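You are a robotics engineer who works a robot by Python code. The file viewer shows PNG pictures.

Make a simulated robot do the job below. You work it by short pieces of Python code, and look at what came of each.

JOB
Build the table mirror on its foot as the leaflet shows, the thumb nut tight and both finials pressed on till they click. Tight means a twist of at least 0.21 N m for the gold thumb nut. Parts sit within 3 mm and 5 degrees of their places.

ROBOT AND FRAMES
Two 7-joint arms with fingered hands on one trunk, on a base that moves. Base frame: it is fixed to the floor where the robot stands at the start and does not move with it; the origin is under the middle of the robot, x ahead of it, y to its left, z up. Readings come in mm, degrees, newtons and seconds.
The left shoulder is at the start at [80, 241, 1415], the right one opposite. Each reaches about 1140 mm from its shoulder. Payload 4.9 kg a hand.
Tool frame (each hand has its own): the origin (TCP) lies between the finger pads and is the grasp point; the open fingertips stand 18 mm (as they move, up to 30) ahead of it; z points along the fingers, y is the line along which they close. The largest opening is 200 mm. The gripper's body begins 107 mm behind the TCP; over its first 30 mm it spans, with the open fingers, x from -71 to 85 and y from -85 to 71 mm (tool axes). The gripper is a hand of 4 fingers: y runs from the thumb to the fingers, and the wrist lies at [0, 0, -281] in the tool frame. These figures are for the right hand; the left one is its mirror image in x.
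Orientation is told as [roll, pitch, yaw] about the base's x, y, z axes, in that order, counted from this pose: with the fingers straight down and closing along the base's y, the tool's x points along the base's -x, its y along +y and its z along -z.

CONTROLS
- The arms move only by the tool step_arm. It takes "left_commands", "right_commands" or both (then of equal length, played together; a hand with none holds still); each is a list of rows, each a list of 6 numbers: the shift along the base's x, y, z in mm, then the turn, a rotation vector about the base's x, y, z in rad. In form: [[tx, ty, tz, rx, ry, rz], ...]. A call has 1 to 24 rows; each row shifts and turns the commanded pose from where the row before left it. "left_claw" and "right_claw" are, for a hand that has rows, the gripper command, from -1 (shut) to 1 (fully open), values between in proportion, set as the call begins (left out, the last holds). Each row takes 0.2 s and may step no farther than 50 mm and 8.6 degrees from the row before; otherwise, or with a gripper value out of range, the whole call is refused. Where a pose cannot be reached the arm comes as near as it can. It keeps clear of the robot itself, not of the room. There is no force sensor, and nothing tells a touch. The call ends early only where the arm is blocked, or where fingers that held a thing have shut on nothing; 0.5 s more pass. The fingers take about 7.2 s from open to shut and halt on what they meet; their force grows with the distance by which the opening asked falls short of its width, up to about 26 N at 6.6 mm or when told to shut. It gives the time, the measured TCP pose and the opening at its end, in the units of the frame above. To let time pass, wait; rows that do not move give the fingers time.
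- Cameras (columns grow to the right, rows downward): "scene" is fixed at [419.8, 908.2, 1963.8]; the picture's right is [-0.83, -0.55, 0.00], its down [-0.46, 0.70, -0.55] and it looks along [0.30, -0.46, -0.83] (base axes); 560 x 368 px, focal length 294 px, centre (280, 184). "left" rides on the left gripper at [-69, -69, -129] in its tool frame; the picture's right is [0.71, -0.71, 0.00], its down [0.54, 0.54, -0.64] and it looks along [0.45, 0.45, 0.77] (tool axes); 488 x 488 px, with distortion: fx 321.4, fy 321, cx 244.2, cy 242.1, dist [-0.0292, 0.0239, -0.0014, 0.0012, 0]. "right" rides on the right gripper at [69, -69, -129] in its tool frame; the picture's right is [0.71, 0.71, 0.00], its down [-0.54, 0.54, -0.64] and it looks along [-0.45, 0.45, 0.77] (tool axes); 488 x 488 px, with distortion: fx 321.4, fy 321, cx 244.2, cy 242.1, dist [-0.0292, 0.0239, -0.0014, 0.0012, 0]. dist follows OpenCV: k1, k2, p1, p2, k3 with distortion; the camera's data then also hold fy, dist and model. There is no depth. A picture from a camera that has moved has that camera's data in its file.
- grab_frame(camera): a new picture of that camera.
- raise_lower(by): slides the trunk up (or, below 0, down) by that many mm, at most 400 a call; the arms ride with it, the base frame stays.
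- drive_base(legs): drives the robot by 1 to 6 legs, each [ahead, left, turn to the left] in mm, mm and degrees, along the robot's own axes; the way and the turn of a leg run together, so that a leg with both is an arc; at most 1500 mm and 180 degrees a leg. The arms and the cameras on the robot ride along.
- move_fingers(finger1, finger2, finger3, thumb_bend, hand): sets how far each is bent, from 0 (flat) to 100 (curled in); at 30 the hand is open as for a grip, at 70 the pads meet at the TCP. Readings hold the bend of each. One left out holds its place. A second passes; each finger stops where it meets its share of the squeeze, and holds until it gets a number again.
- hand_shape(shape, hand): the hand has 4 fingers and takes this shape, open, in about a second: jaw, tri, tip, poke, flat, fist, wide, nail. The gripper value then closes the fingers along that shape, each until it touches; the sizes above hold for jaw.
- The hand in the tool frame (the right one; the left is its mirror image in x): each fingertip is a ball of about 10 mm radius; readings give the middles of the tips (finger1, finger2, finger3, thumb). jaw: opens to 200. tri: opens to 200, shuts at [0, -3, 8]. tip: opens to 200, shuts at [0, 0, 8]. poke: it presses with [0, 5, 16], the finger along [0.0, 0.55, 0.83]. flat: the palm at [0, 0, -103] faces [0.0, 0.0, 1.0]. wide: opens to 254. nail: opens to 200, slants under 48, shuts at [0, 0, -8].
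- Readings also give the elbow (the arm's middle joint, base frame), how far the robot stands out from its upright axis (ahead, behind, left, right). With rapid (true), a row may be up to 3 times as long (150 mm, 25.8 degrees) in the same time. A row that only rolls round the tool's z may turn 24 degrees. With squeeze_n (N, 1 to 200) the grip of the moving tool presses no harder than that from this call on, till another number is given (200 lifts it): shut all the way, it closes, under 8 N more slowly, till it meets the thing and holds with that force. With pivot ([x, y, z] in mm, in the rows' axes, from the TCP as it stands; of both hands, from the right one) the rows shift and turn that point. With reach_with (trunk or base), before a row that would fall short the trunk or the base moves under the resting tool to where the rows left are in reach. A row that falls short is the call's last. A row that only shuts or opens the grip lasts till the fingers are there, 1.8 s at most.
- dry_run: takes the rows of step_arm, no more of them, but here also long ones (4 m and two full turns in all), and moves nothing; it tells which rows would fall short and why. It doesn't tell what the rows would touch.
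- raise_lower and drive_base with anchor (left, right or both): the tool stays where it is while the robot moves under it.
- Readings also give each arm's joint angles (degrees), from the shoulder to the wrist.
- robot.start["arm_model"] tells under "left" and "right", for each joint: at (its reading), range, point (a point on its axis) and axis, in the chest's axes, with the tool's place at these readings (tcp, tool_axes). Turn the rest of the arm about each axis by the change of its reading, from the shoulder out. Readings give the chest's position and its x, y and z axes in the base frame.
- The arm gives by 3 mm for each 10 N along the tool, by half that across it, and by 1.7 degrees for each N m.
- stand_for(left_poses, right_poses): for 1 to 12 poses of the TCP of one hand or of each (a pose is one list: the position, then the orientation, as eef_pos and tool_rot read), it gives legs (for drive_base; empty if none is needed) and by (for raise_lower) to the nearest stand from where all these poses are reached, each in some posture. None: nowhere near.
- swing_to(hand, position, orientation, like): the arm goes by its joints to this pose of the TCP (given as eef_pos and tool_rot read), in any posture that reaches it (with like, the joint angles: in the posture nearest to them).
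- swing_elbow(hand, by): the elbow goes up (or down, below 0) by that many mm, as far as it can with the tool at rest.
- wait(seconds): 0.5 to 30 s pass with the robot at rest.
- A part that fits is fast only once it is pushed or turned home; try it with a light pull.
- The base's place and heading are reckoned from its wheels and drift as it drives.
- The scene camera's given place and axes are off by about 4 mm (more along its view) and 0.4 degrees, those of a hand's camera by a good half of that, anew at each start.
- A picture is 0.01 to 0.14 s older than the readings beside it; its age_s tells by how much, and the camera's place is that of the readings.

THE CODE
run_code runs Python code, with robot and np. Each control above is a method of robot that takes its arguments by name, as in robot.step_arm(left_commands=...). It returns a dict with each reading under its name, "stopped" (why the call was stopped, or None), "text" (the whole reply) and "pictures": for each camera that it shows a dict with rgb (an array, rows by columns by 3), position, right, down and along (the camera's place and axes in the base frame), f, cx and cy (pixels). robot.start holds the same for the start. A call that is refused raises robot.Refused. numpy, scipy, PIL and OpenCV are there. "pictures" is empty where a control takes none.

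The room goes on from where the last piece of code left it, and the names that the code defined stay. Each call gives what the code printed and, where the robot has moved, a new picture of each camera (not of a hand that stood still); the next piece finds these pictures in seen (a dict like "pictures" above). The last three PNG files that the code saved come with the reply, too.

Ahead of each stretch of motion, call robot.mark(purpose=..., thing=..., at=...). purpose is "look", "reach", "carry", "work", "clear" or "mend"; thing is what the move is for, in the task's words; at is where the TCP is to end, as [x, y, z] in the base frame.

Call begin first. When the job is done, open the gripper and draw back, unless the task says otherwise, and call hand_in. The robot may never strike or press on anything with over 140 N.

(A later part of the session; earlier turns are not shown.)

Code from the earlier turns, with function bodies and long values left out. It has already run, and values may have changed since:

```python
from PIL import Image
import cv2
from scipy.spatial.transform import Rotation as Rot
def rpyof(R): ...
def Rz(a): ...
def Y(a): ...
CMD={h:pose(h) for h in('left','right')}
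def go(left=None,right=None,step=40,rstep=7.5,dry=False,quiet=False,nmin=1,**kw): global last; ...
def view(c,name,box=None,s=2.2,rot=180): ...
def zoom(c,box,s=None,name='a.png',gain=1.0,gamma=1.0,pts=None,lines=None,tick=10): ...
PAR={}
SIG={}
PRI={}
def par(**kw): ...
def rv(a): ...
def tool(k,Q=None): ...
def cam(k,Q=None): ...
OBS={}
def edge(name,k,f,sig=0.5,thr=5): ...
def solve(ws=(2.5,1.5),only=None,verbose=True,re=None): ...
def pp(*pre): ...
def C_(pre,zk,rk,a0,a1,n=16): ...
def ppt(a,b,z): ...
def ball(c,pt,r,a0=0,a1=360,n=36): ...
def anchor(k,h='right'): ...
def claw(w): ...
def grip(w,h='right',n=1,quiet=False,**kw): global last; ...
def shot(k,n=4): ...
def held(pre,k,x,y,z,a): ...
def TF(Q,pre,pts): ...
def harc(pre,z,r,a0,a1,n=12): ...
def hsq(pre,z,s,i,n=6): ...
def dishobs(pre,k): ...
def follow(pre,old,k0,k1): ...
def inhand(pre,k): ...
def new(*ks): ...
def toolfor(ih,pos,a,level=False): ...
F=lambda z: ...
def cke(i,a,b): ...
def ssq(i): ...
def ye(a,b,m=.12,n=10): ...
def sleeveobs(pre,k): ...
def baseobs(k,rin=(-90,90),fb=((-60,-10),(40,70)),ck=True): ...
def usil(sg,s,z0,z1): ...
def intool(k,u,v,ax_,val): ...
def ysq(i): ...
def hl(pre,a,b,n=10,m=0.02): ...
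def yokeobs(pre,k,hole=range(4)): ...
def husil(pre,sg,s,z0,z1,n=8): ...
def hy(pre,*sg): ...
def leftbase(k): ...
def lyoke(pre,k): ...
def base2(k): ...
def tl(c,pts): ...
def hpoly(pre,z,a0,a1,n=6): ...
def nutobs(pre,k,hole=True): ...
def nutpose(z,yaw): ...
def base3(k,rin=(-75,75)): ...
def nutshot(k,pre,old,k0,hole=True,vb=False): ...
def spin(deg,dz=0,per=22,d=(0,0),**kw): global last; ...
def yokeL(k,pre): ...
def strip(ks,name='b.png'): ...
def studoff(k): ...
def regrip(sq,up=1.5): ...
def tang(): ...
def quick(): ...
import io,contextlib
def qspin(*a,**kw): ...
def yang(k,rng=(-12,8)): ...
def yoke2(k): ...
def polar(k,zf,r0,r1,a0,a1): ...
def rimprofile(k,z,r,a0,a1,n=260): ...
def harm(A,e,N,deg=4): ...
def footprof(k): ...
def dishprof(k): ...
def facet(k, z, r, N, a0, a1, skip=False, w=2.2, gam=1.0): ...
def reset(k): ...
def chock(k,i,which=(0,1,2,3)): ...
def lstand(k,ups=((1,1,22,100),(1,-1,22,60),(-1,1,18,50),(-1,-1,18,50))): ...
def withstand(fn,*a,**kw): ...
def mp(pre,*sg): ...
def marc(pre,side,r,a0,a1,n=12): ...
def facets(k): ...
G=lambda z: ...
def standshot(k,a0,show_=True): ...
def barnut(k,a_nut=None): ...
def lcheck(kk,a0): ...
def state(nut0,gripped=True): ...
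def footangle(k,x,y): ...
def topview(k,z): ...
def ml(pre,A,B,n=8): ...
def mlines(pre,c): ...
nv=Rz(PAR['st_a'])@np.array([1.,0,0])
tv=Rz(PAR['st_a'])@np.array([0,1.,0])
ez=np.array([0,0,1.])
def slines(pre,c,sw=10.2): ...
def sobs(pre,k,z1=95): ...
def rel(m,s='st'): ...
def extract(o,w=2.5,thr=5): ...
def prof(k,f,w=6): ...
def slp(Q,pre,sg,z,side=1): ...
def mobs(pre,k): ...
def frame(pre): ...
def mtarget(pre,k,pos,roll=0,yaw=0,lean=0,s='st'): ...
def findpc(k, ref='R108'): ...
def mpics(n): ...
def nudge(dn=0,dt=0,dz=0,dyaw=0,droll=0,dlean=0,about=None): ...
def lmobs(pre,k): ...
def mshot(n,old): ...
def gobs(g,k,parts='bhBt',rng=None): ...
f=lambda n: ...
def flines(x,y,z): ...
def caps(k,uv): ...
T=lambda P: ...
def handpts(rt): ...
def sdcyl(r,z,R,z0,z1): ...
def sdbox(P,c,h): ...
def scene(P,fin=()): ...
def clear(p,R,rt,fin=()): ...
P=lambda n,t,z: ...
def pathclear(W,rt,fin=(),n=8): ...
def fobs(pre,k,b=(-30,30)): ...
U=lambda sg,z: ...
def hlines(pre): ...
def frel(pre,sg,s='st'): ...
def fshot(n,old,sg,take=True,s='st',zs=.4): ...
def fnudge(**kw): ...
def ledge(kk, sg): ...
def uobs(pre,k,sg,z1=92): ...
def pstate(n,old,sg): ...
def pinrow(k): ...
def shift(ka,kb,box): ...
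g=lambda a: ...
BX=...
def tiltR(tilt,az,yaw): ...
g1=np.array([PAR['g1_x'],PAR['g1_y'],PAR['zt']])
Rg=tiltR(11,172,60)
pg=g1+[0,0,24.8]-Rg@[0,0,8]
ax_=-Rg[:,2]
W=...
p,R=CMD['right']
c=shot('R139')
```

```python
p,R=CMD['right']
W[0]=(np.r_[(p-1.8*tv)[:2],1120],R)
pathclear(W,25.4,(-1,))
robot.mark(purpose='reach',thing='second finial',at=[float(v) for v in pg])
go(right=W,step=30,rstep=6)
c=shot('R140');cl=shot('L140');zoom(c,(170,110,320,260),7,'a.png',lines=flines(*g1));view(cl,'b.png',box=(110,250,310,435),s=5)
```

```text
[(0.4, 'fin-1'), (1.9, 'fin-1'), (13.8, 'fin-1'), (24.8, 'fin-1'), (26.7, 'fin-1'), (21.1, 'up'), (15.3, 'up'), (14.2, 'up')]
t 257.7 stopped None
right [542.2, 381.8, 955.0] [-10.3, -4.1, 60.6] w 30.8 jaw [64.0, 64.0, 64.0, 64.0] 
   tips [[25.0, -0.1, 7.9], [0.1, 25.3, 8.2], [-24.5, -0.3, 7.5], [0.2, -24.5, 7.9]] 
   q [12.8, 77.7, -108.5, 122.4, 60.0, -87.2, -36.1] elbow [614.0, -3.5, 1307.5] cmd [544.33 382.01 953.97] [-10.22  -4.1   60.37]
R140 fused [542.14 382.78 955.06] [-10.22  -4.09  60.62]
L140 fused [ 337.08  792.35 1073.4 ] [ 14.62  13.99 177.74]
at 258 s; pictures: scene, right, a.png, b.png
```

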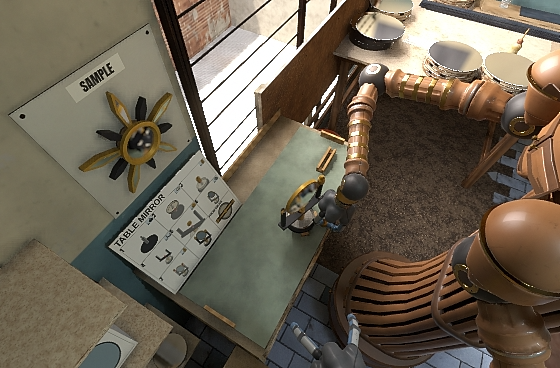

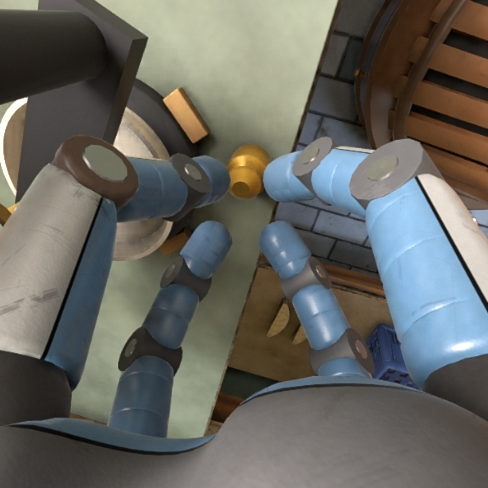

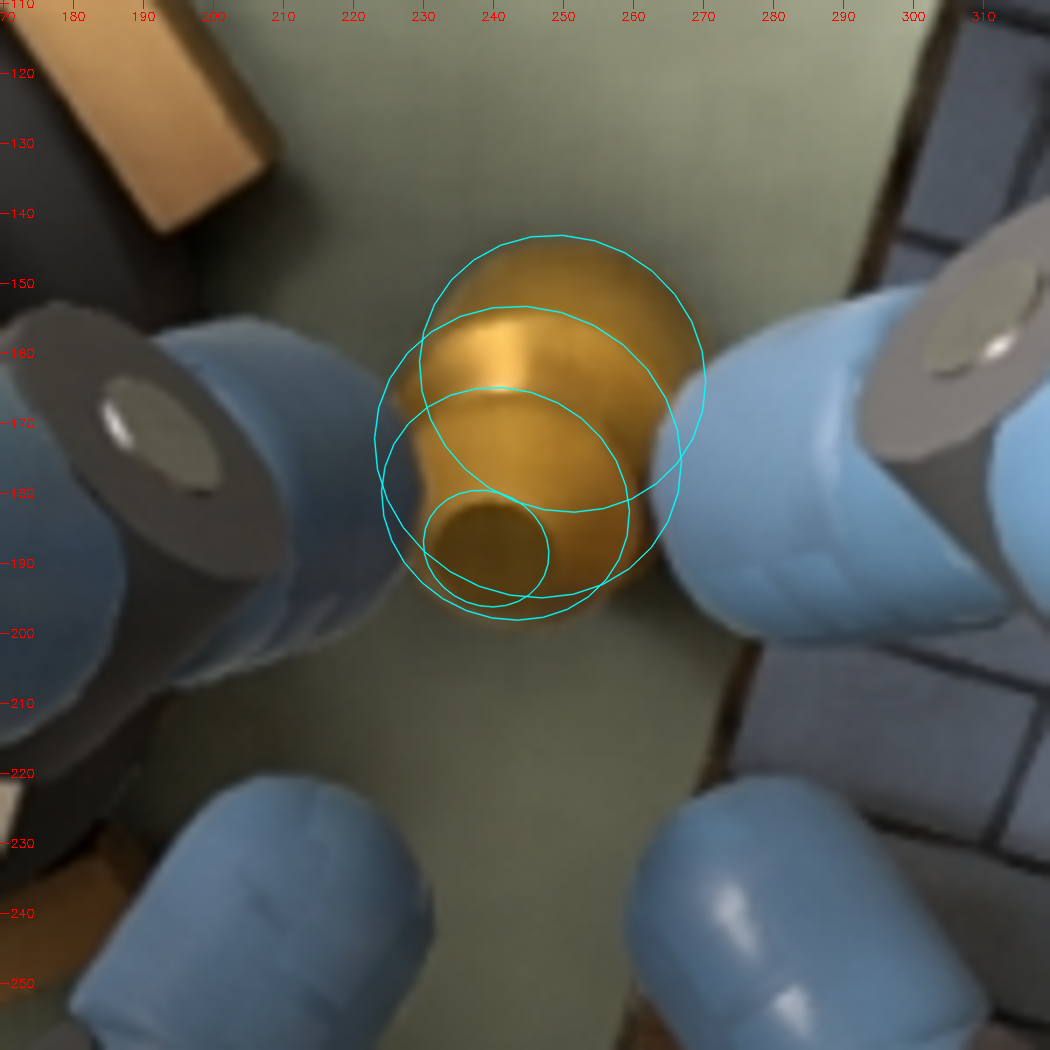

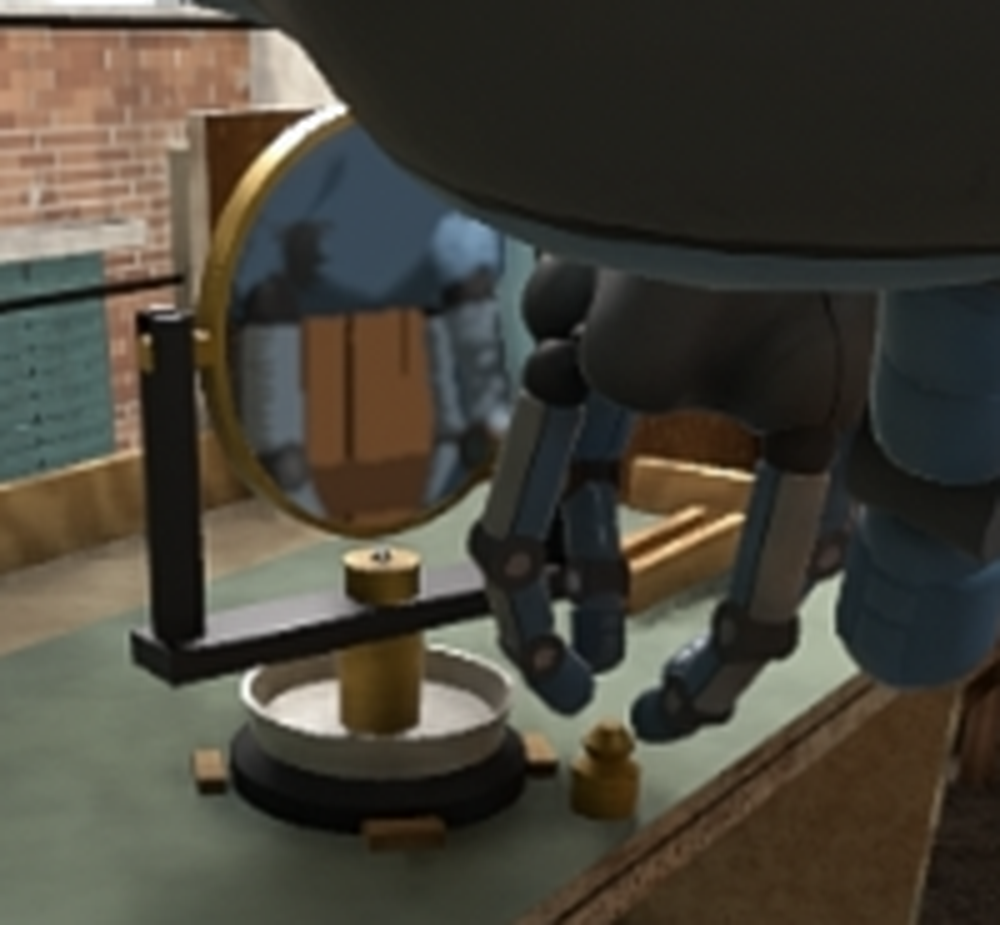

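```python
def g1fit(k,rng=(-55,55)):
    gobs('g1',k,'bt',rng=rng);chock(k,2,(0,1,2,3))
    solve(ws=(3,2,1.5),verbose=new(k),re=new(k));pp('g1','zt',k)
    g1=np.array([PAR['g1_x'],PAR['g1_y'],PAR['zt']]);p,R=tool(k);print('tool',p,'cmd',CMD['right'][0],'neck in tool',R.T@(g1+[0,0,24.6]-p));return g1
g1=g1fit('R140')
# the tips close about 0.7,1.2 mm off the tool axis
pg=g1+[0,0,24.4]-Rg@[.5,.9,8];print(pg)
p,R=CMD['right'];e=tool('R140')[0]-p;print(e)
CMD['right']=(p+.6*e,R)
go(right=[(pg+13*ax_,Rg)],step=6)
c=shot('R141');g1=g1fit('R141',(-45,45));zoom(c,(190,130,310,250),8,'a.png',lines=flines(*g1))
```

```text
R140:g1b[12] -0.04/0.10; R140:g1t[12] +0.20/0.25; R140:ck20[6] -0.17/0.17; R140:ck21[6] +0.08/0.13; R140:ck22[6] -0.04/0.09; R140:ck23[6] +0.06/0.08
zt=892.70±0.41, g1_x=551.06±0.16, g1_y=381.12±0.15, R140_0=0.59±0.19, R140_1=-0.31±0.20, R140_2=-0.17±0.36, R140_3=0.00±0.06, R140_4=0.00±0.06, R140_5=-0.01±0.06
tool [542.72 382.46 954.9 ] cmd [544.33 382.01 953.97] neck in tool [-0.24 -1.1  38.52]
[550.56 381.32 925.15]
[-1.61  0.46  0.93]
t 258.8 stopped None
right [548.7, 379.8, 937.8] [-10.2, -4.1, 60.6] w 30.8 jaw [64.0, 64.0, 64.0, 64.0] 
   tips [[25.0, -0.1, 7.9], [0.1, 25.3, 8.2], [-24.5, -0.3, 7.5], [0.2, -24.5, 7.9]] 
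   q [13.1, 76.7, -110.0, 120.9, 58.4, -85.9, -37.0] elbow [608.5, -3.5, 1296.0] cmd [548.1  381.67 937.91] [-10.22  -4.1   60.37]
R141 fused [548.96 380.92 938.24] [-10.14  -4.09  60.57]
R141:g1b[9] +0.02/0.37; R141:g1t[11] -0.09/0.49; R141:ck20[6] -0.16/0.16; R141:ck21[6] +0.10/0.11; R141:ck22[6] +0.06/0.10; R141:ck23[6] -0.24/0.58
zt=892.85±0.40, g1_x=551.13±0.15, g1_y=381.08±0.14, R141_0=-0.79±0.17, R141_1=0.17±0.20, R141_2=-0.24±0.32, R141_3=0.00±0.06, R141_4=0.01±0.06, R141_5=-0.00±0.06
tool [548.17 381.09 938.  ] cmd [548.1  381.67 937.91] neck in tool [ 0.02  1.08 20.74]
at 259 s; pictures: scene, right, a.png
```

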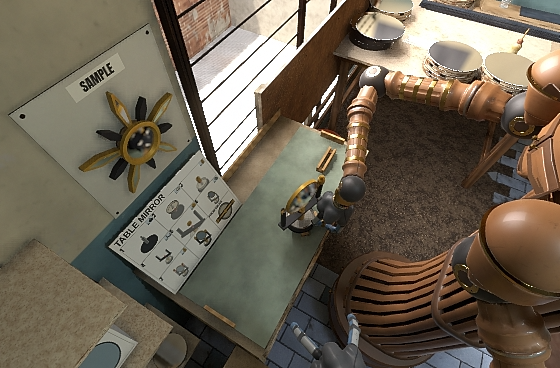

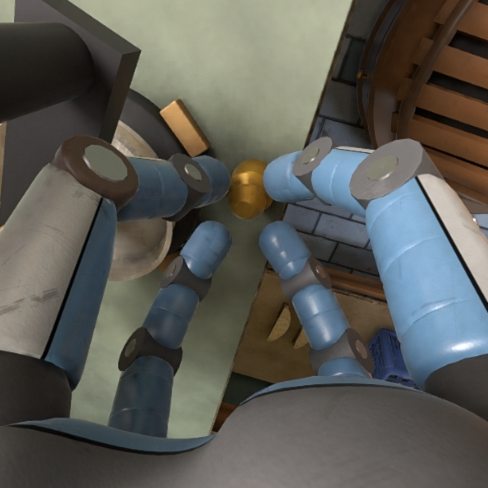

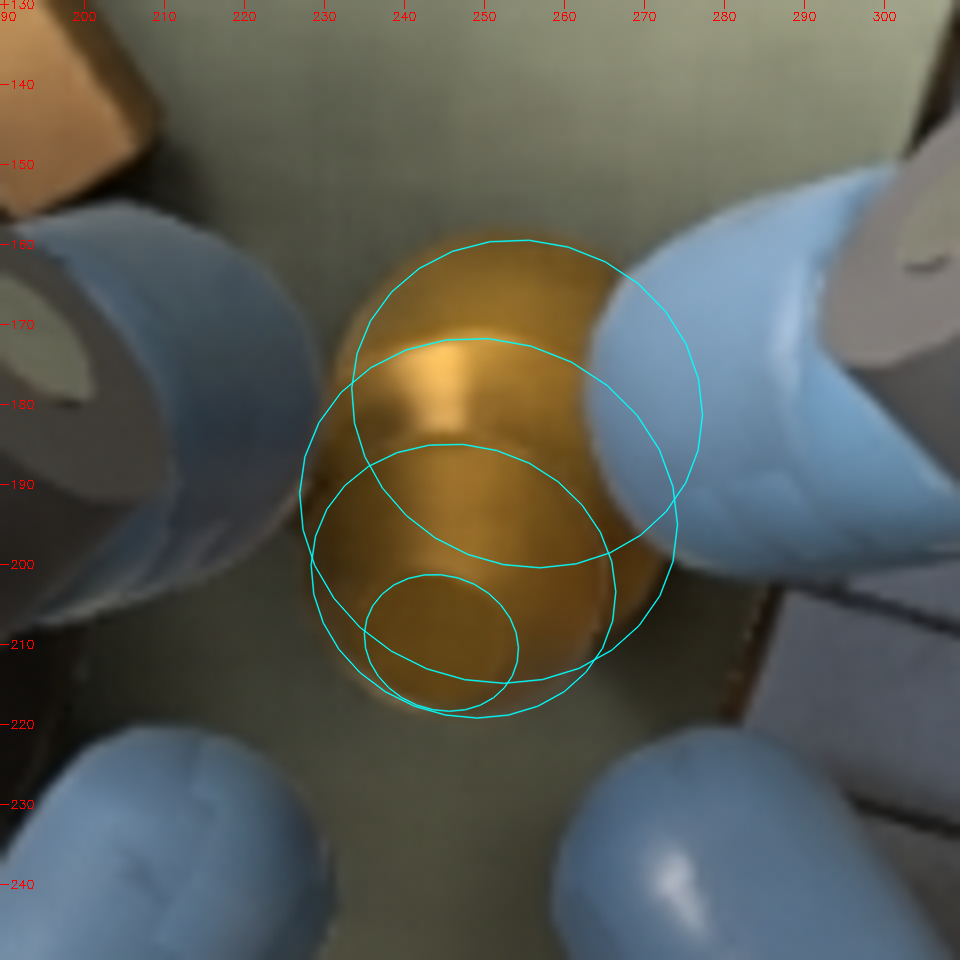

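```python
p,R=CMD['right'];CMD['right']=(p+[0,-.3,0],R)
go(right=[(pg,Rg)],step=4.5,quiet=True)
shot('R142');g1=g1fit('R142',(-40,30));c=cam('R142');print(clear(*tool('R142'),25.4))
p,R=tool('R142');off=R.T@(g1+[0,0,24.6]-p)
if np.abs(off-[.5,.9,8]).max()<1.3:
    grip(0,squeeze_n=14);c=shot('R143');cl=shot('L143');zoom(cl,(165,258,215,308),16,'b.png',gain=1.8,lines=flines(*g1)[:1])
zoom(c,(190,130,310,250),8,'a.png',lines=flines(*g1),gain=1.3)
```

```text
R142 fused [551.35 380.17 925.51] [-10.19  -4.14  60.6 ]
R142:g1b[6] -0.18/0.30; R142:g1t[12] +0.07/0.33; R142:ck20[5] +0.15/0.63; R142:ck21[6] +0.12/0.19; R142:ck22[6] +0.08/0.09; R142:ck23[2] -0.12/0.23
zt=892.86±0.40, g1_x=551.15±0.14, g1_y=381.06±0.14, R142_0=-0.23±0.16, R142_1=0.43±0.19, R142_2=-0.28±0.29, R142_3=0.02±0.06, R142_4=0.00±0.06, R142_5=0.01±0.06
tool [551.12 380.6  925.24] cmd [550.56 381.32 925.15] neck in tool [0.15 1.58 7.63]
{'foot': 10.5, 'dish': 3.6, 'bar': 2.5, 'nut': 40.5, 'up': 8.5, 'mirror': 21.5, 'chock': 12.9}
t 261.3 stopped None
right [550.9, 382.0, 925.9] [-10.2, -4.1, 60.6] w 16.6 jaw [68.0, 68.0, 68.0, 67.0] 
   tips [[17.0, 0.0, 8.2], [-1.4, 16.9, 7.2], [-15.7, 1.1, 7.0], [0.3, -16.7, 6.7]] 
   q [13.2, 75.9, -110.8, 119.8, 57.5, -85.1, -37.6] elbow [607.7, -4.3, 1292.7] cmd [550.56 381.32 925.15] [-10.22  -4.1   60.37]
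R143 fused [550.51 381.93 926.36] [-10.15  -4.08  60.66]
L143 fused [ 336.98  792.39 1073.36] [ 14.62  13.99 177.74]
at 261 s; pictures: scene, right, b.png, a.png
```

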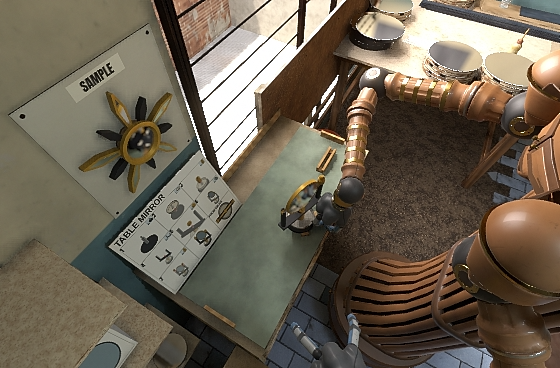

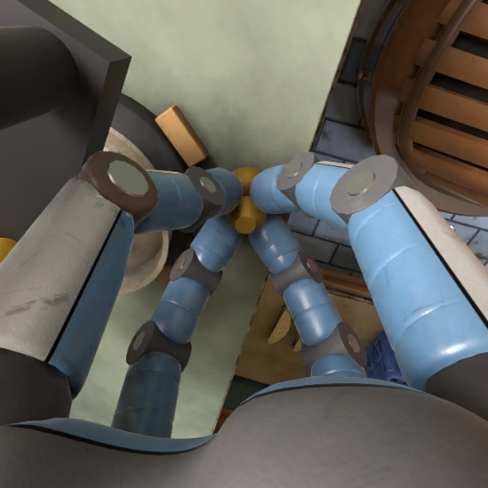

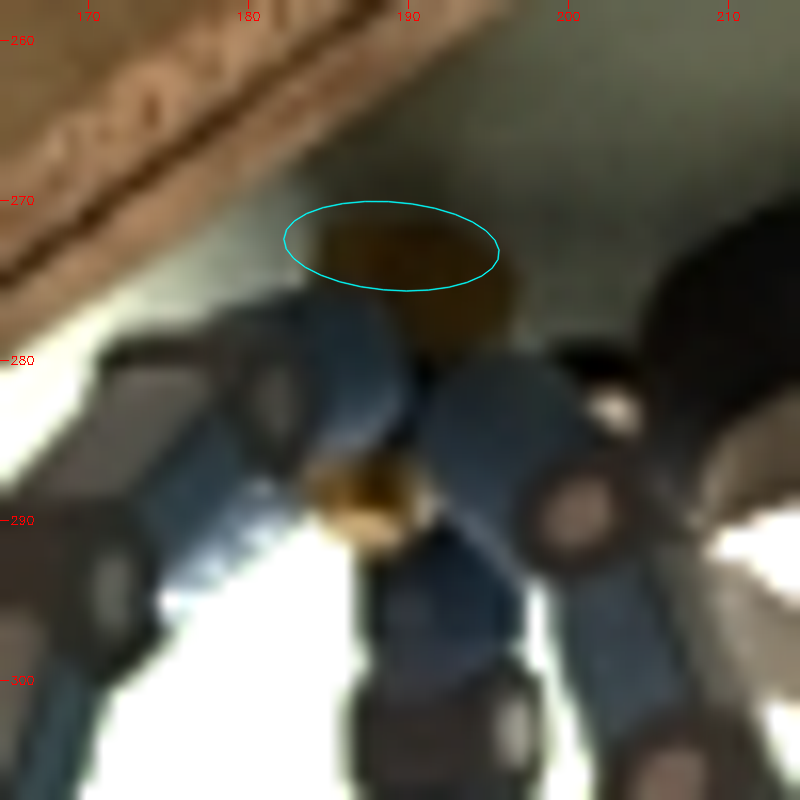

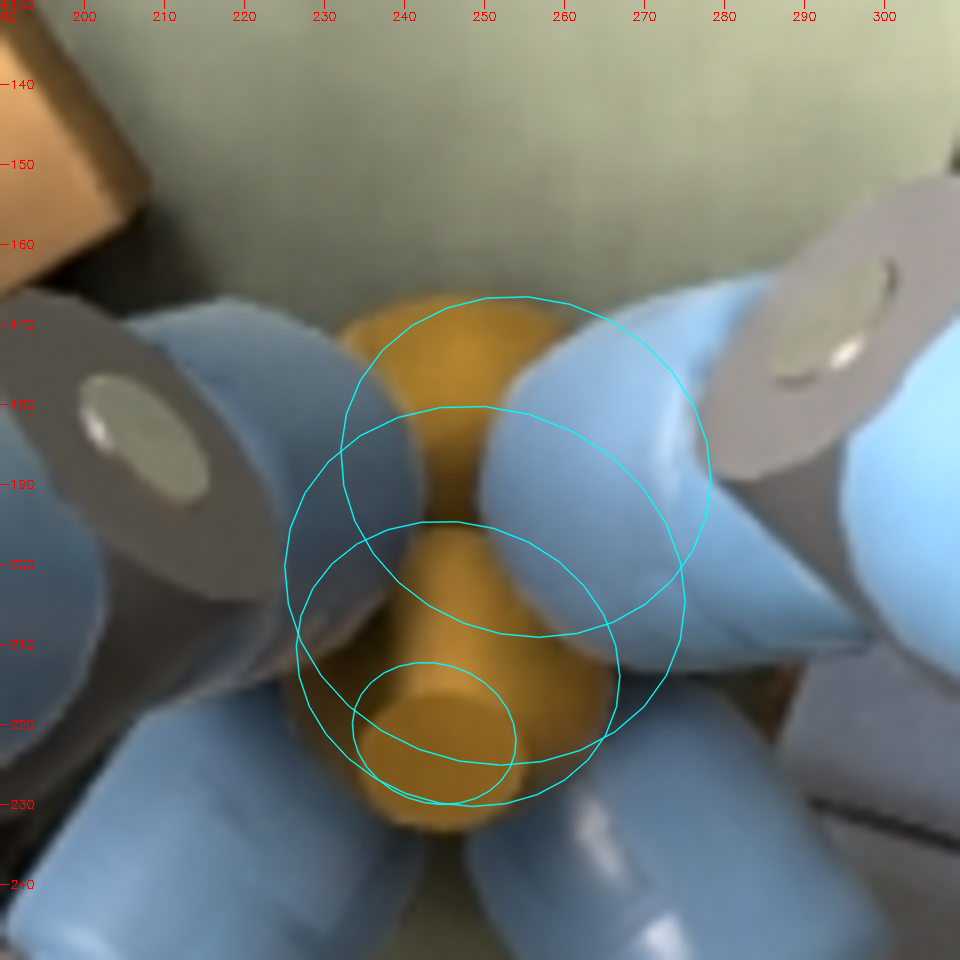

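```python
p,R=tool('R143');b=p+R@np.array([0,0,32.2]);Rm=R@Y(60).T;w=Rot.from_matrix(Rm).as_rotvec()*180/np.pi
held('h43','R143',*b,0);PAR['h43_rx']=PRI['h43_rx']=w[0];PAR['h43_ry']=PRI['h43_ry']=w[1];SIG['h43_a']=.01;SIG['h43_z']=.3
fobs('h43','R143');solve(ws=(3,2,1.5),verbose=new('R143'),re=new('R143'));pp('h43_');ih=inhand('h43','R143');print(ih[0],np.degrees(ih[1][:2,2]),' first finial:',inhand('h18','R118')[0],np.degrees(inhand('h18','R118')[1][:2,2]))
RT=Y(120.2);pT=U(1,130)-RT@ih[0];print(pT)
W=[(pg+8*ax_-.5*nv,Rg),(pg+35*ax_-2*nv,Rg),(pg+110*ax_-8*nv,tiltR(10,172,64)),(P(-100,-15,1110),tiltR(7,172,82)),(P(-70,55,1150),tiltR(3,172,104)),(P(-25,90,1148),Y(118)),(pT+16*ez-4*nv+1*tv,RT),(pT+5*ez,RT),(pT+1*ez,RT),(pT,RT)]
assert pathclear(W,17,(-1,))>1.5
robot.mark(purpose='carry',thing='second finial',at=[float(v) for v in pT-[0,0,6]])
go(right=W,step=32,rstep=6)
c=shot('R144');cl=shot('L144');follow('h44','h43','R143','R144')
zoom(c,(158,0,488,260),4,'a.png',lines=hlines('h44')+slines('st',c)+mlines('m13',c)[:1]);zoom(cl,(240,345,310,415),12,'b.png',gain=1.5,lines=hlines('h44')[:1]+slines('st',cl))
```

```text
R143:fb[8] -0.01/0.08; R143:ft[20] -0.05/0.19
h43_x=555.27±0.71, h43_y=381.40±0.55, h43_z=894.77±0.29, h43_a=0.00±0.01, h43_rx=-0.57±0.48, h43_ry=-8.17±0.89
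[ 0.38  1.23 31.87] [-0.55 -2.75]  first finial: [ 1.01  1.43 32.28] [-1.09  0.43]
[ 665.09  502.2  1118.49]
[(7.0, 'dish'), (12.8, 'dish'), (23.1, 'up'), (32.4, 'mirror'), (32.0, 'mirror'), (18.2, 'mirror'), (14.9, 'mirror'), (8.7, 'mirror'), (6.8, 'mirror'), (6.4, 'mirror')]
t 265.5 stopped None
right [664.9, 502.8, 1116.1] [0.1, -0.1, 120.7] w 16.3 jaw [68.0, 68.0, 68.0, 67.0] 
   tips [[17.0, 0.0, 8.2], [-1.1, 15.8, 6.6], [-16.0, 0.0, 7.2], [0.3, -16.7, 6.7]] 
   q [1.5, 87.7, -89.6, 92.4, 87.6, -90.3, -119.7] elbow [627.3, 86.3, 1396.1] cmd [ 665.09  502.2  1118.49] [  0.    0.  120.2]
R144 fused [ 665.49  503.67 1116.7 ] [  0.08  -0.06 120.62]
L144 fused [ 337.08  792.8  1072.75] [ 14.63  14.05 177.75]
at 266 s; pictures: scene, right, a.png, b.png
```

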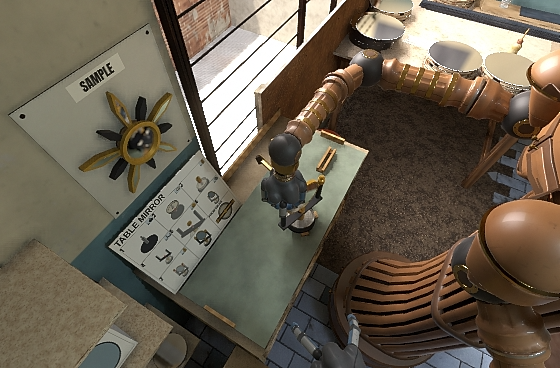

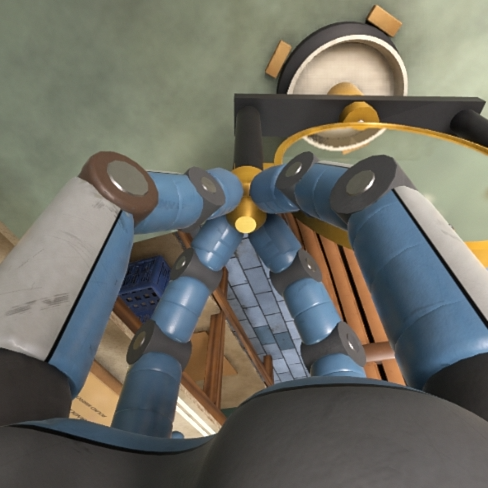

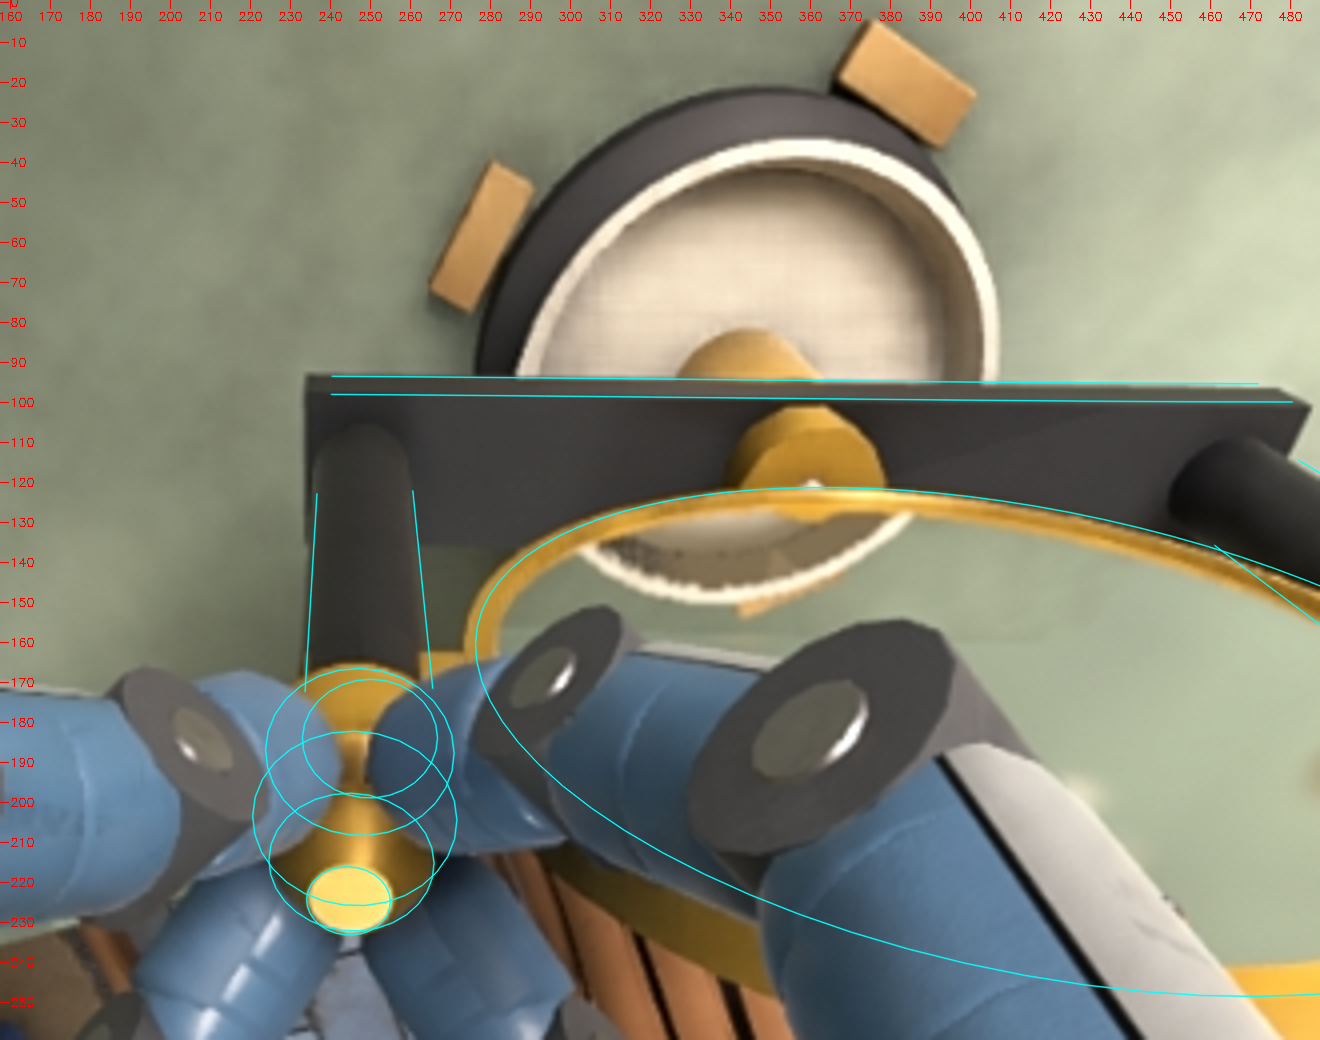

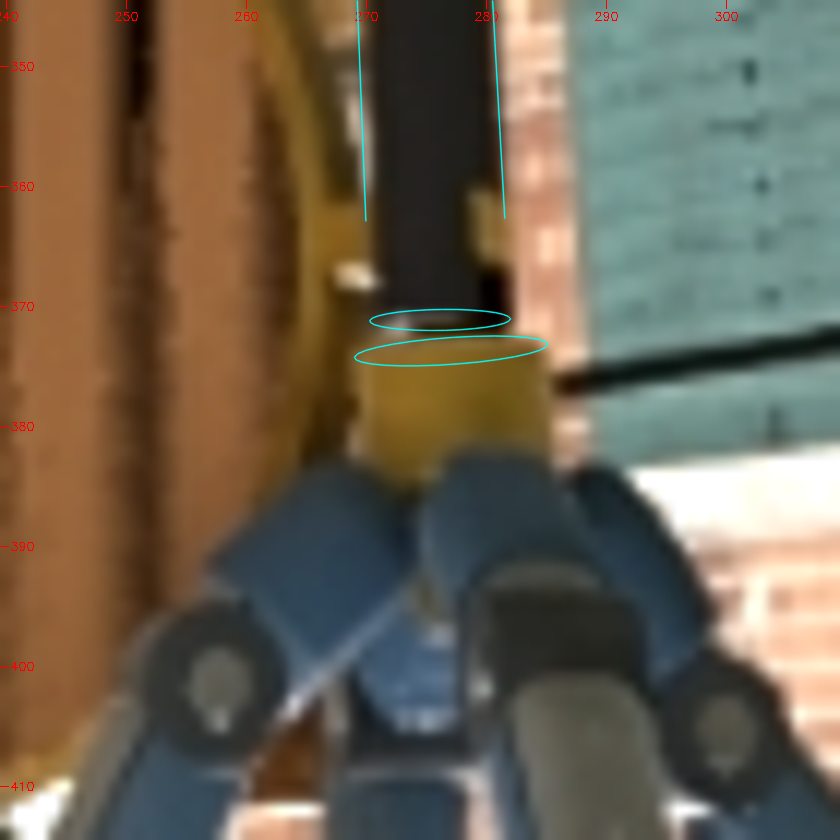

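```python
for a,s_ in dict(x=.6,y=.6,z=.1,a=.4,rx=.05,ry=.05).items(): par(**{'su_'+a:(PAR['st_'+a],s_)})
def lstand2(k,pre,ups=((1,1,22,100),(1,-1,22,80),(-1,1,18,40),(-1,-1,18,40))):
    edge('fbot',k,C_(pre,None,'f_r',-70,-30,6));edge('fbot2',k,C_(pre,None,'f_r',30,70,6))
    for sg,s,z0,z1 in ups: edge(f'u{sg}{s}',k,husil(pre,sg,s,z0,z1))
    edge('b1',k,hl(pre,(-1,-85,0),(-1,100,0),14));edge('b3',k,hl(pre,(-.8,102.5,0),(.8,102.5,0),6))
def fsil(pre,s,z0,z1,n=6):
    def f(Q,c):
        A=TF(Q,pre,np.linspace([0,0,z0],[0,0,z1],n));d=A[-1]-A[0];d/=np.linalg.norm(d)
        v=c['position']-A[0];v-=d*(v@d);D=np.linalg.norm(v);v/=D;k=Q['F_r']/D
        return A+Q['F_r']*(k*v+s*np.sqrt(1-k*k)*np.cross(d,v))
    return f
def fshot(n,old,sg,take=True,s='su',zs=.4):
    k=f'R{n}';kk=f'L{n}';pre=f'h{n-100}'
    if take:
        with contextlib.redirect_stdout(io.StringIO()): shot(k);shot(kk)
    follow(pre,f'h{old-100}',f'R{old}',k);SIG[pre+'_a']=.01;SIG[pre+'_z']=zs
    for a in('_rx','_ry'): PRI[pre+a]=PAR[pre+a]
    uobs(s,k,sg);fobs(pre,k);lstand2(kk,s)
    for s_ in(1,-1): edge(f'fs{s_}',kk,fsil(pre,s_,3,13))
    edge('fb',kk,harc(pre,0,'F_r',-30,30,8))
    solve(ws=(3,2,1.5),verbose=new(k,kk),re=new(k,kk));pp(pre+'_',s+'_',k);r=frel(pre,sg,s);print('tool',tool(k)[0],rpyof(tool(k)[1]),'cmd',CMD['right'][0],rpyof(CMD['right'][1]),'inhand',inhand(pre,k)[0])
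    c=cam(k);cl=cam(kk);box=(175,355,215,395) if sg<0 else (256,352,296,392)
    A=zoom(c,(200,140,300,240),7,None,lines=hlines(pre)+slines(s,c));B=cv2.resize(zoom(cl,box,16,None,gain=1.5,lines=hlines(pre)[:2]+slines(s,cl)),(700,700));C=zoom(c,(200,140,300,240),7,None);D=cv2.resize(zoom(cl,box,16,None,gain=1.7),(700,700))
    Image.fromarray(np.vstack([np.hstack([A,B]),np.hstack([C,D])])).save('a.png');return r
for a,s_ in dict(x=2,y=3,z=.5,a=.3,rx=.1,ry=2).items(): par(**{'m44_'+a:(PAR['m13_'+a],s_)})
edge('m1','R144',marc('m44',1,'M_r',-70,-3,16));edge('m2','R144',marc('m44',1,'M_r',-150,-108,12));edge('m3','R144',marc('m44',-1,'M_r',36,52,6))
for n in('m1','m2'): OBS['R144:'+n]['mix']=(1,0,-1)
PAR['m44_y']+=1.2;PAR['m44_x']+=.3
q,ln=fshot(144,143,1,False,zs=1);rel('m44','su');
```

```text
R144:m1[16] -0.01/0.08; R144:m2[12] +0.02/0.09; R144:m3[6] +0.01/0.25; R144:ck00[6] -0.07/0.47; R144:ck01[6] +0.01/0.07; R144:ck30[6] -0.20/0.22; R144:ck31[6] +0.13/0.14; R144:dr[20] +0.09/0.32; R144:e0[10] -0.03/0.08; R144:e2[10] +0.02/0.10; R144:u11[8] +0.18/0.20; R144:u1-1[8] -0.50/0.53; R144:fb[12] -0.03/0.15; R144:ft[20] -0.08/0.11; L144:fbot[6] +0.03/0.07; L144:fbot2[6] -0.09/0.15; L144:u11[8] +0.16/0.20; L144:u1-1[8] +0.06/0.08; L144:u-11[8] +0.10/0.17; L144:u-1-1[8] -0.11/0.15; L144:b1[14] -0.07/0.18; L144:b3[6] +0.02/0.04; L144:fs1[6] -0.45/0.67; L144:fs-1[6] -0.20/0.52; L144:fb[7] -0.02/0.15
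R144_0=-0.05±0.24, R144_1=-0.66±0.21, R144_2=-0.31±0.35, R144_3=0.05±0.05, R144_4=-0.02±0.05, R144_5=0.01±0.06, h44_x=665.21±0.30, h44_y=502.05±0.35, h44_z=1084.35±0.34, h44_a=60.30±0.01, h44_rx=-1.39±0.47, h44_ry=1.12±0.41, su_x=641.00±0.17, su_y=413.88±0.18, su_z=956.56±0.10, su_a=-15.08±0.08, su_rx=0.03±0.05, su_ry=0.05±0.05
finial base [  0.31   0.58 127.77] lean n,t [0.66 1.65]
tool [ 665.43  503.01 1116.39] [  0.03  -0.09 120.64] cmd [ 665.09  502.2  1118.49] [  0.    0.  120.2] inhand [ 0.77  0.66 32.05]
pin+ [  0.49  91.8  111.82] centre [  0.53   0.8  111.63] pin- [  0.56 -90.2  111.44] lean 0.17 yaw 0.02
at 266 s; pictures: a.png
```

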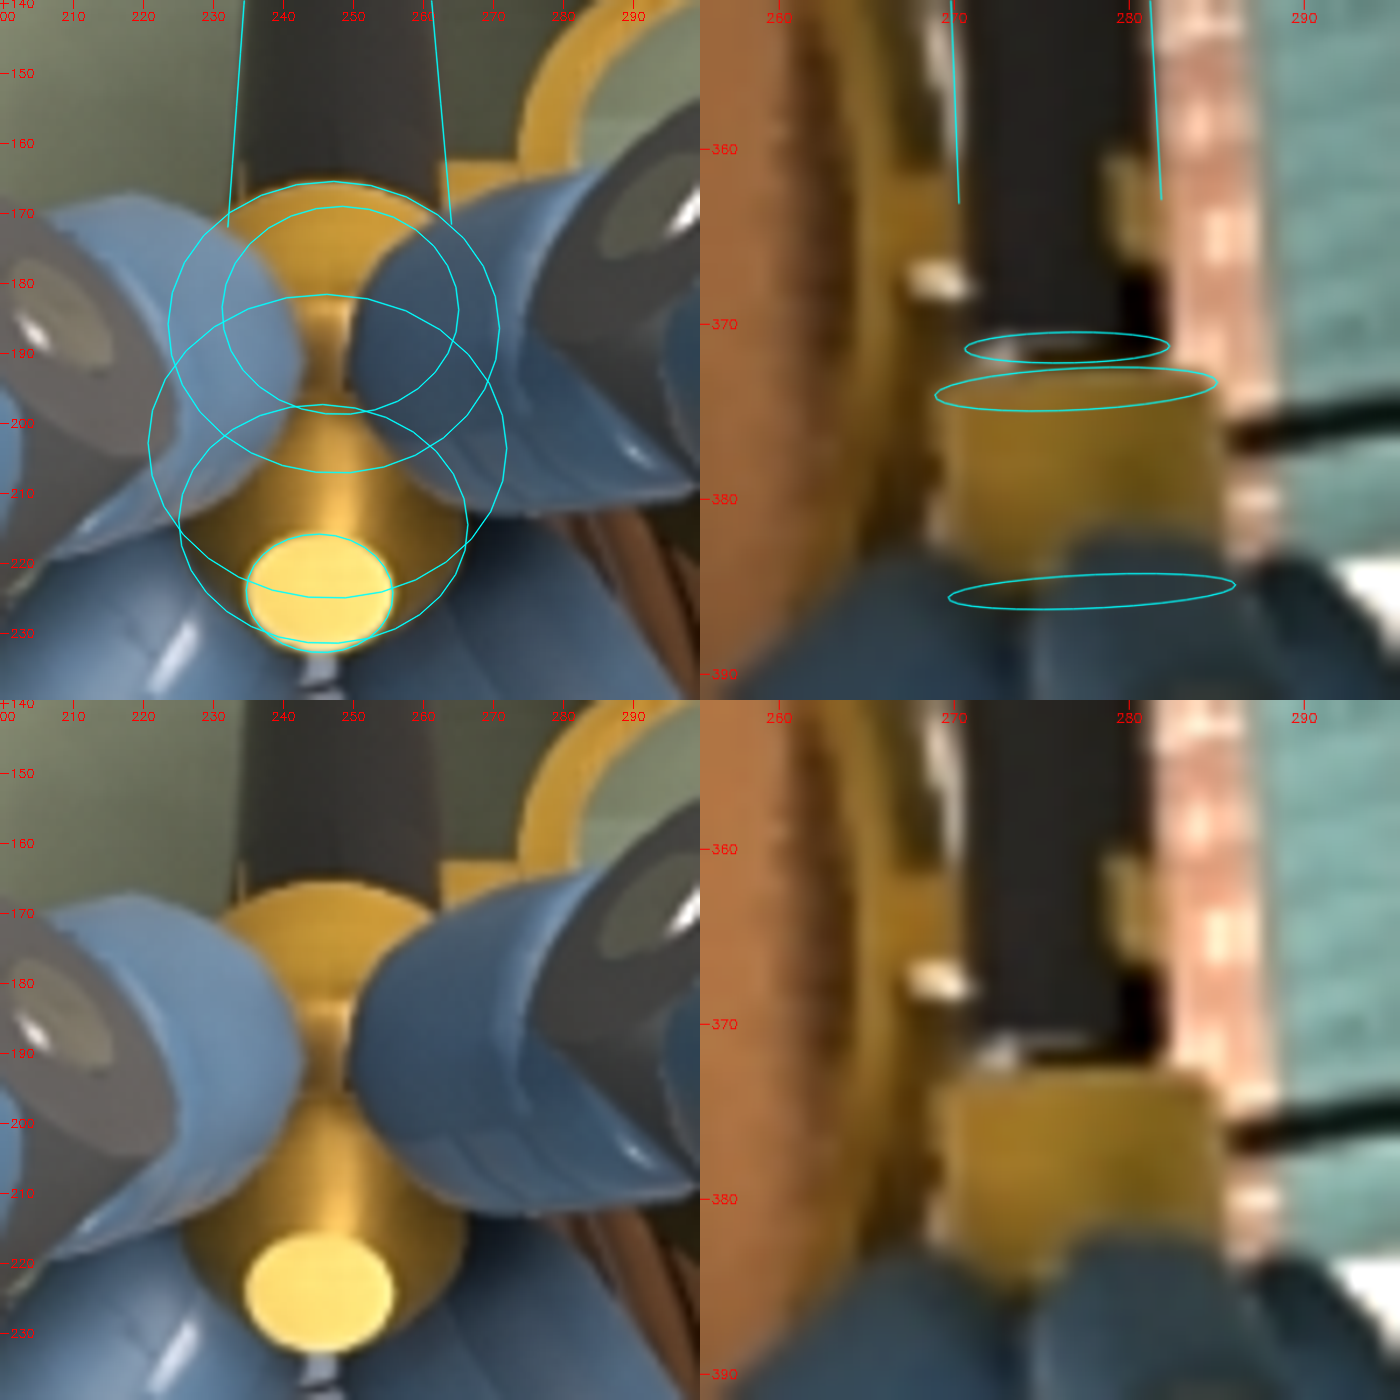

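```python
ih=inhand('h44','R144')
p1,R1_=fnudge(dn=0,dt=-.45,dz=-2,dlean=-1.2,droll=1.5)
go(right=[(p1,R1_)],nmin=3,right_claw=-1,squeeze_n=200)
q,ln=fshot(145,144,1,zs=.6)
```

```text
t 266.6 stopped None
right [664.4, 500.7, 1114.7] [-1.8, -0.2, 120.6] w 16.6 jaw [68.0, 68.0, 68.0, 67.0] 
   tips [[15.6, -0.4, 7.1], [-1.1, 15.8, 6.6], [-15.0, -0.4, 7.1], [0.1, -15.0, 7.3]] 
   q [2.4, 87.6, -89.8, 94.4, 86.0, -89.3, -118.5] elbow [627.5, 80.0, 1397.7] cmd [ 664.11  501.13 1116.5 ] [ -1.91  -0.21 120.2 ]
R145:ck00[6] +0.02/0.27; R145:ck01[6] +0.04/0.08; R145:ck30[6] -0.21/0.23; R145:ck31[6] +0.14/0.18; R145:dr[20] +0.12/0.32; R145:e0[10] -0.05/0.13; R145:e2[10] +0.02/0.18; R145:u11[8] +0.11/0.14; R145:u1-1[8] -0.11/0.14; R145:fb[12] -0.04/0.15; R145:ft[20] -0.08/0.11; L145:fbot[6] +0.00/0.06; L145:fbot2[6] -0.09/0.12; L145:u11[8] +0.15/0.19; L145:u1-1[8] +0.04/0.06; L145:u-11[8] +0.09/0.18; L145:u-1-1[8] -0.11/0.15; L145:b1[14] -0.03/0.12; L145:b3[6] +0.06/0.10; L145:fs1[6] -0.25/0.28; L145:fs-1[6] -0.10/0.46; L145:fb[7] -0.08/0.53
su_x=640.99±0.14, su_y=413.79±0.15, su_z=956.55±0.10, su_a=-15.10±0.06, su_rx=0.02±0.05, su_ry=0.06±0.05, R145_0=-0.11±0.22, R145_1=0.11±0.18, R145_2=-0.07±0.34, R145_3=0.03±0.05, R145_4=-0.01±0.05, R145_5=0.00±0.05, h45_x=665.58±0.28, h45_y=501.26±0.33, h45_z=1083.70±0.31, h45_a=60.28±0.01, h45_rx=-0.02±0.46, h45_ry=-1.37±0.42
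finial base [  0.81  -0.03 127.14] lean n,t [-1.39 -0.34]
tool [ 664.82  501.51 1115.35] [ -1.79  -0.18 120.63] cmd [ 664.11  501.13 1116.5 ] [ -1.91  -0.21 120.2 ] inhand [ 0.69  0.46 31.66]
at 267 s; pictures: scene, a.png
```

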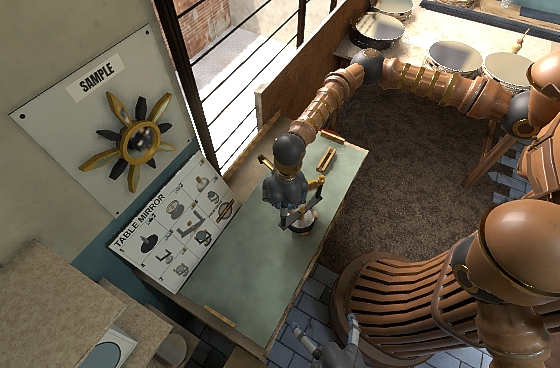

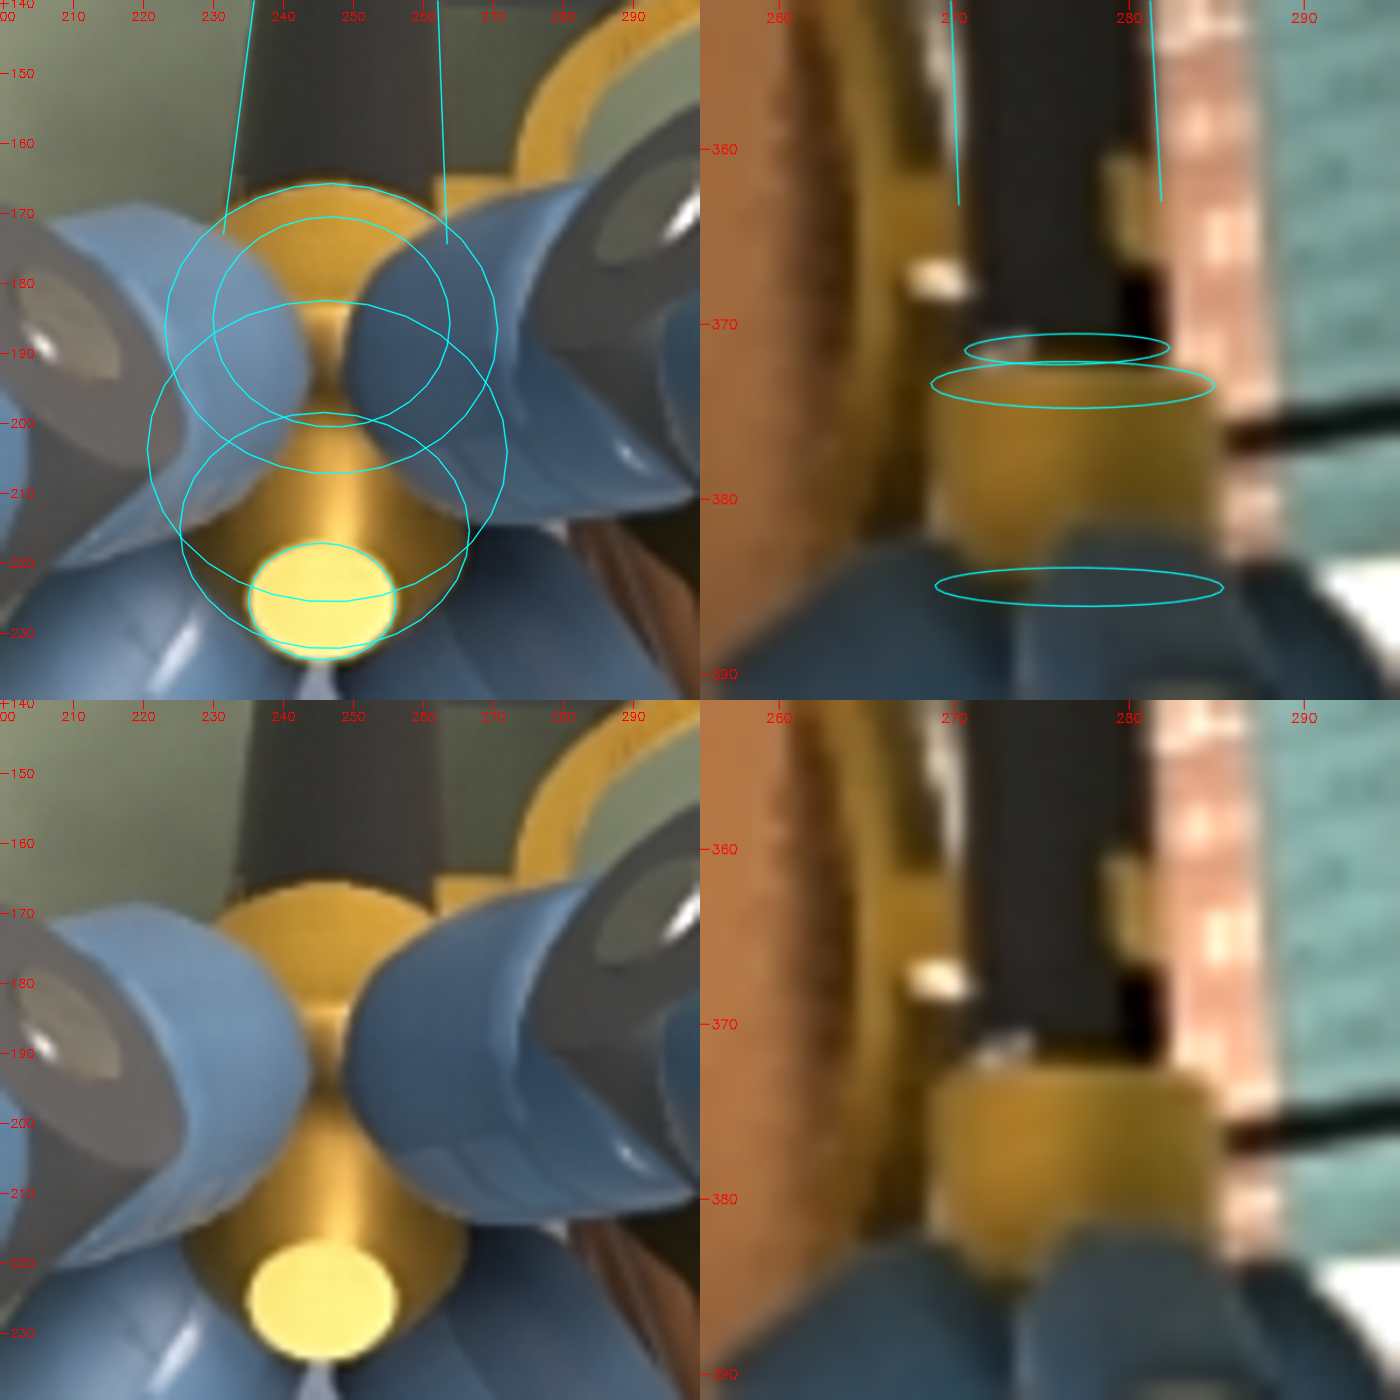

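```python
p1,R1_=fnudge(dn=-.4,dz=-1.5,dlean=.3,droll=-.2)
go(right=[(p1,R1_)],nmin=2,quiet=True);pstate(146,145,1)
q,ln=frel('h46',1,'su');dn=.35-(q[0]+(inhand('h46','R146')[0][2]-31.9)/1.9);dt=-q[1];print(dn,dt)
robot.mark(purpose='work',thing='second finial',at=[664.5,501.5,1106.0])
p1,R1_=fnudge(dn=dn*.8,dt=dt*.8,dz=-.5)
go(right=[(p1,R1_),(p1-[0,0,1.4],R1_),(p1-[0,0,3],R1_)],quiet=True);pstate(147,145,1)
```

```text
146 cmd z 1115.0 fused z 1114.7 tool z 1114.5 dxy [ 0.9 -0.4] rpy [ -1.72  -0.2  120.61] base [  0.68  -0.44 125.93] lean [-1.7 -0.7] inhand [ 0.4  0.4 32.1] Lrow 371.35 w 16.6 res {'u11': 0.11, 'u1-1': 0.03, 'b1': -0.06, 'fbot': 0.05, 'fbot2': -0.11}
finial base [  0.68  -0.44 125.93] lean n,t [-1.66 -0.71]
-0.41589478202668073 0.4401188685366719
147 cmd z 1111.5 fused z 1111.9 tool z 1111.4 dxy [ 1.7 -0.6] rpy [ -1.72  -0.23 120.62] base [  1.21  -0.31 122.87] lean [-1.6 -0.3] inhand [ 0.6  0.6 32. ] Lrow 369.35 w 16.6 res {'u11': 0.13, 'u1-1': 0.05, 'b1': -0.05, 'fbot': 0.06, 'fbot2': -0.1}
at 268 s; pictures: scene, right, a.png
```

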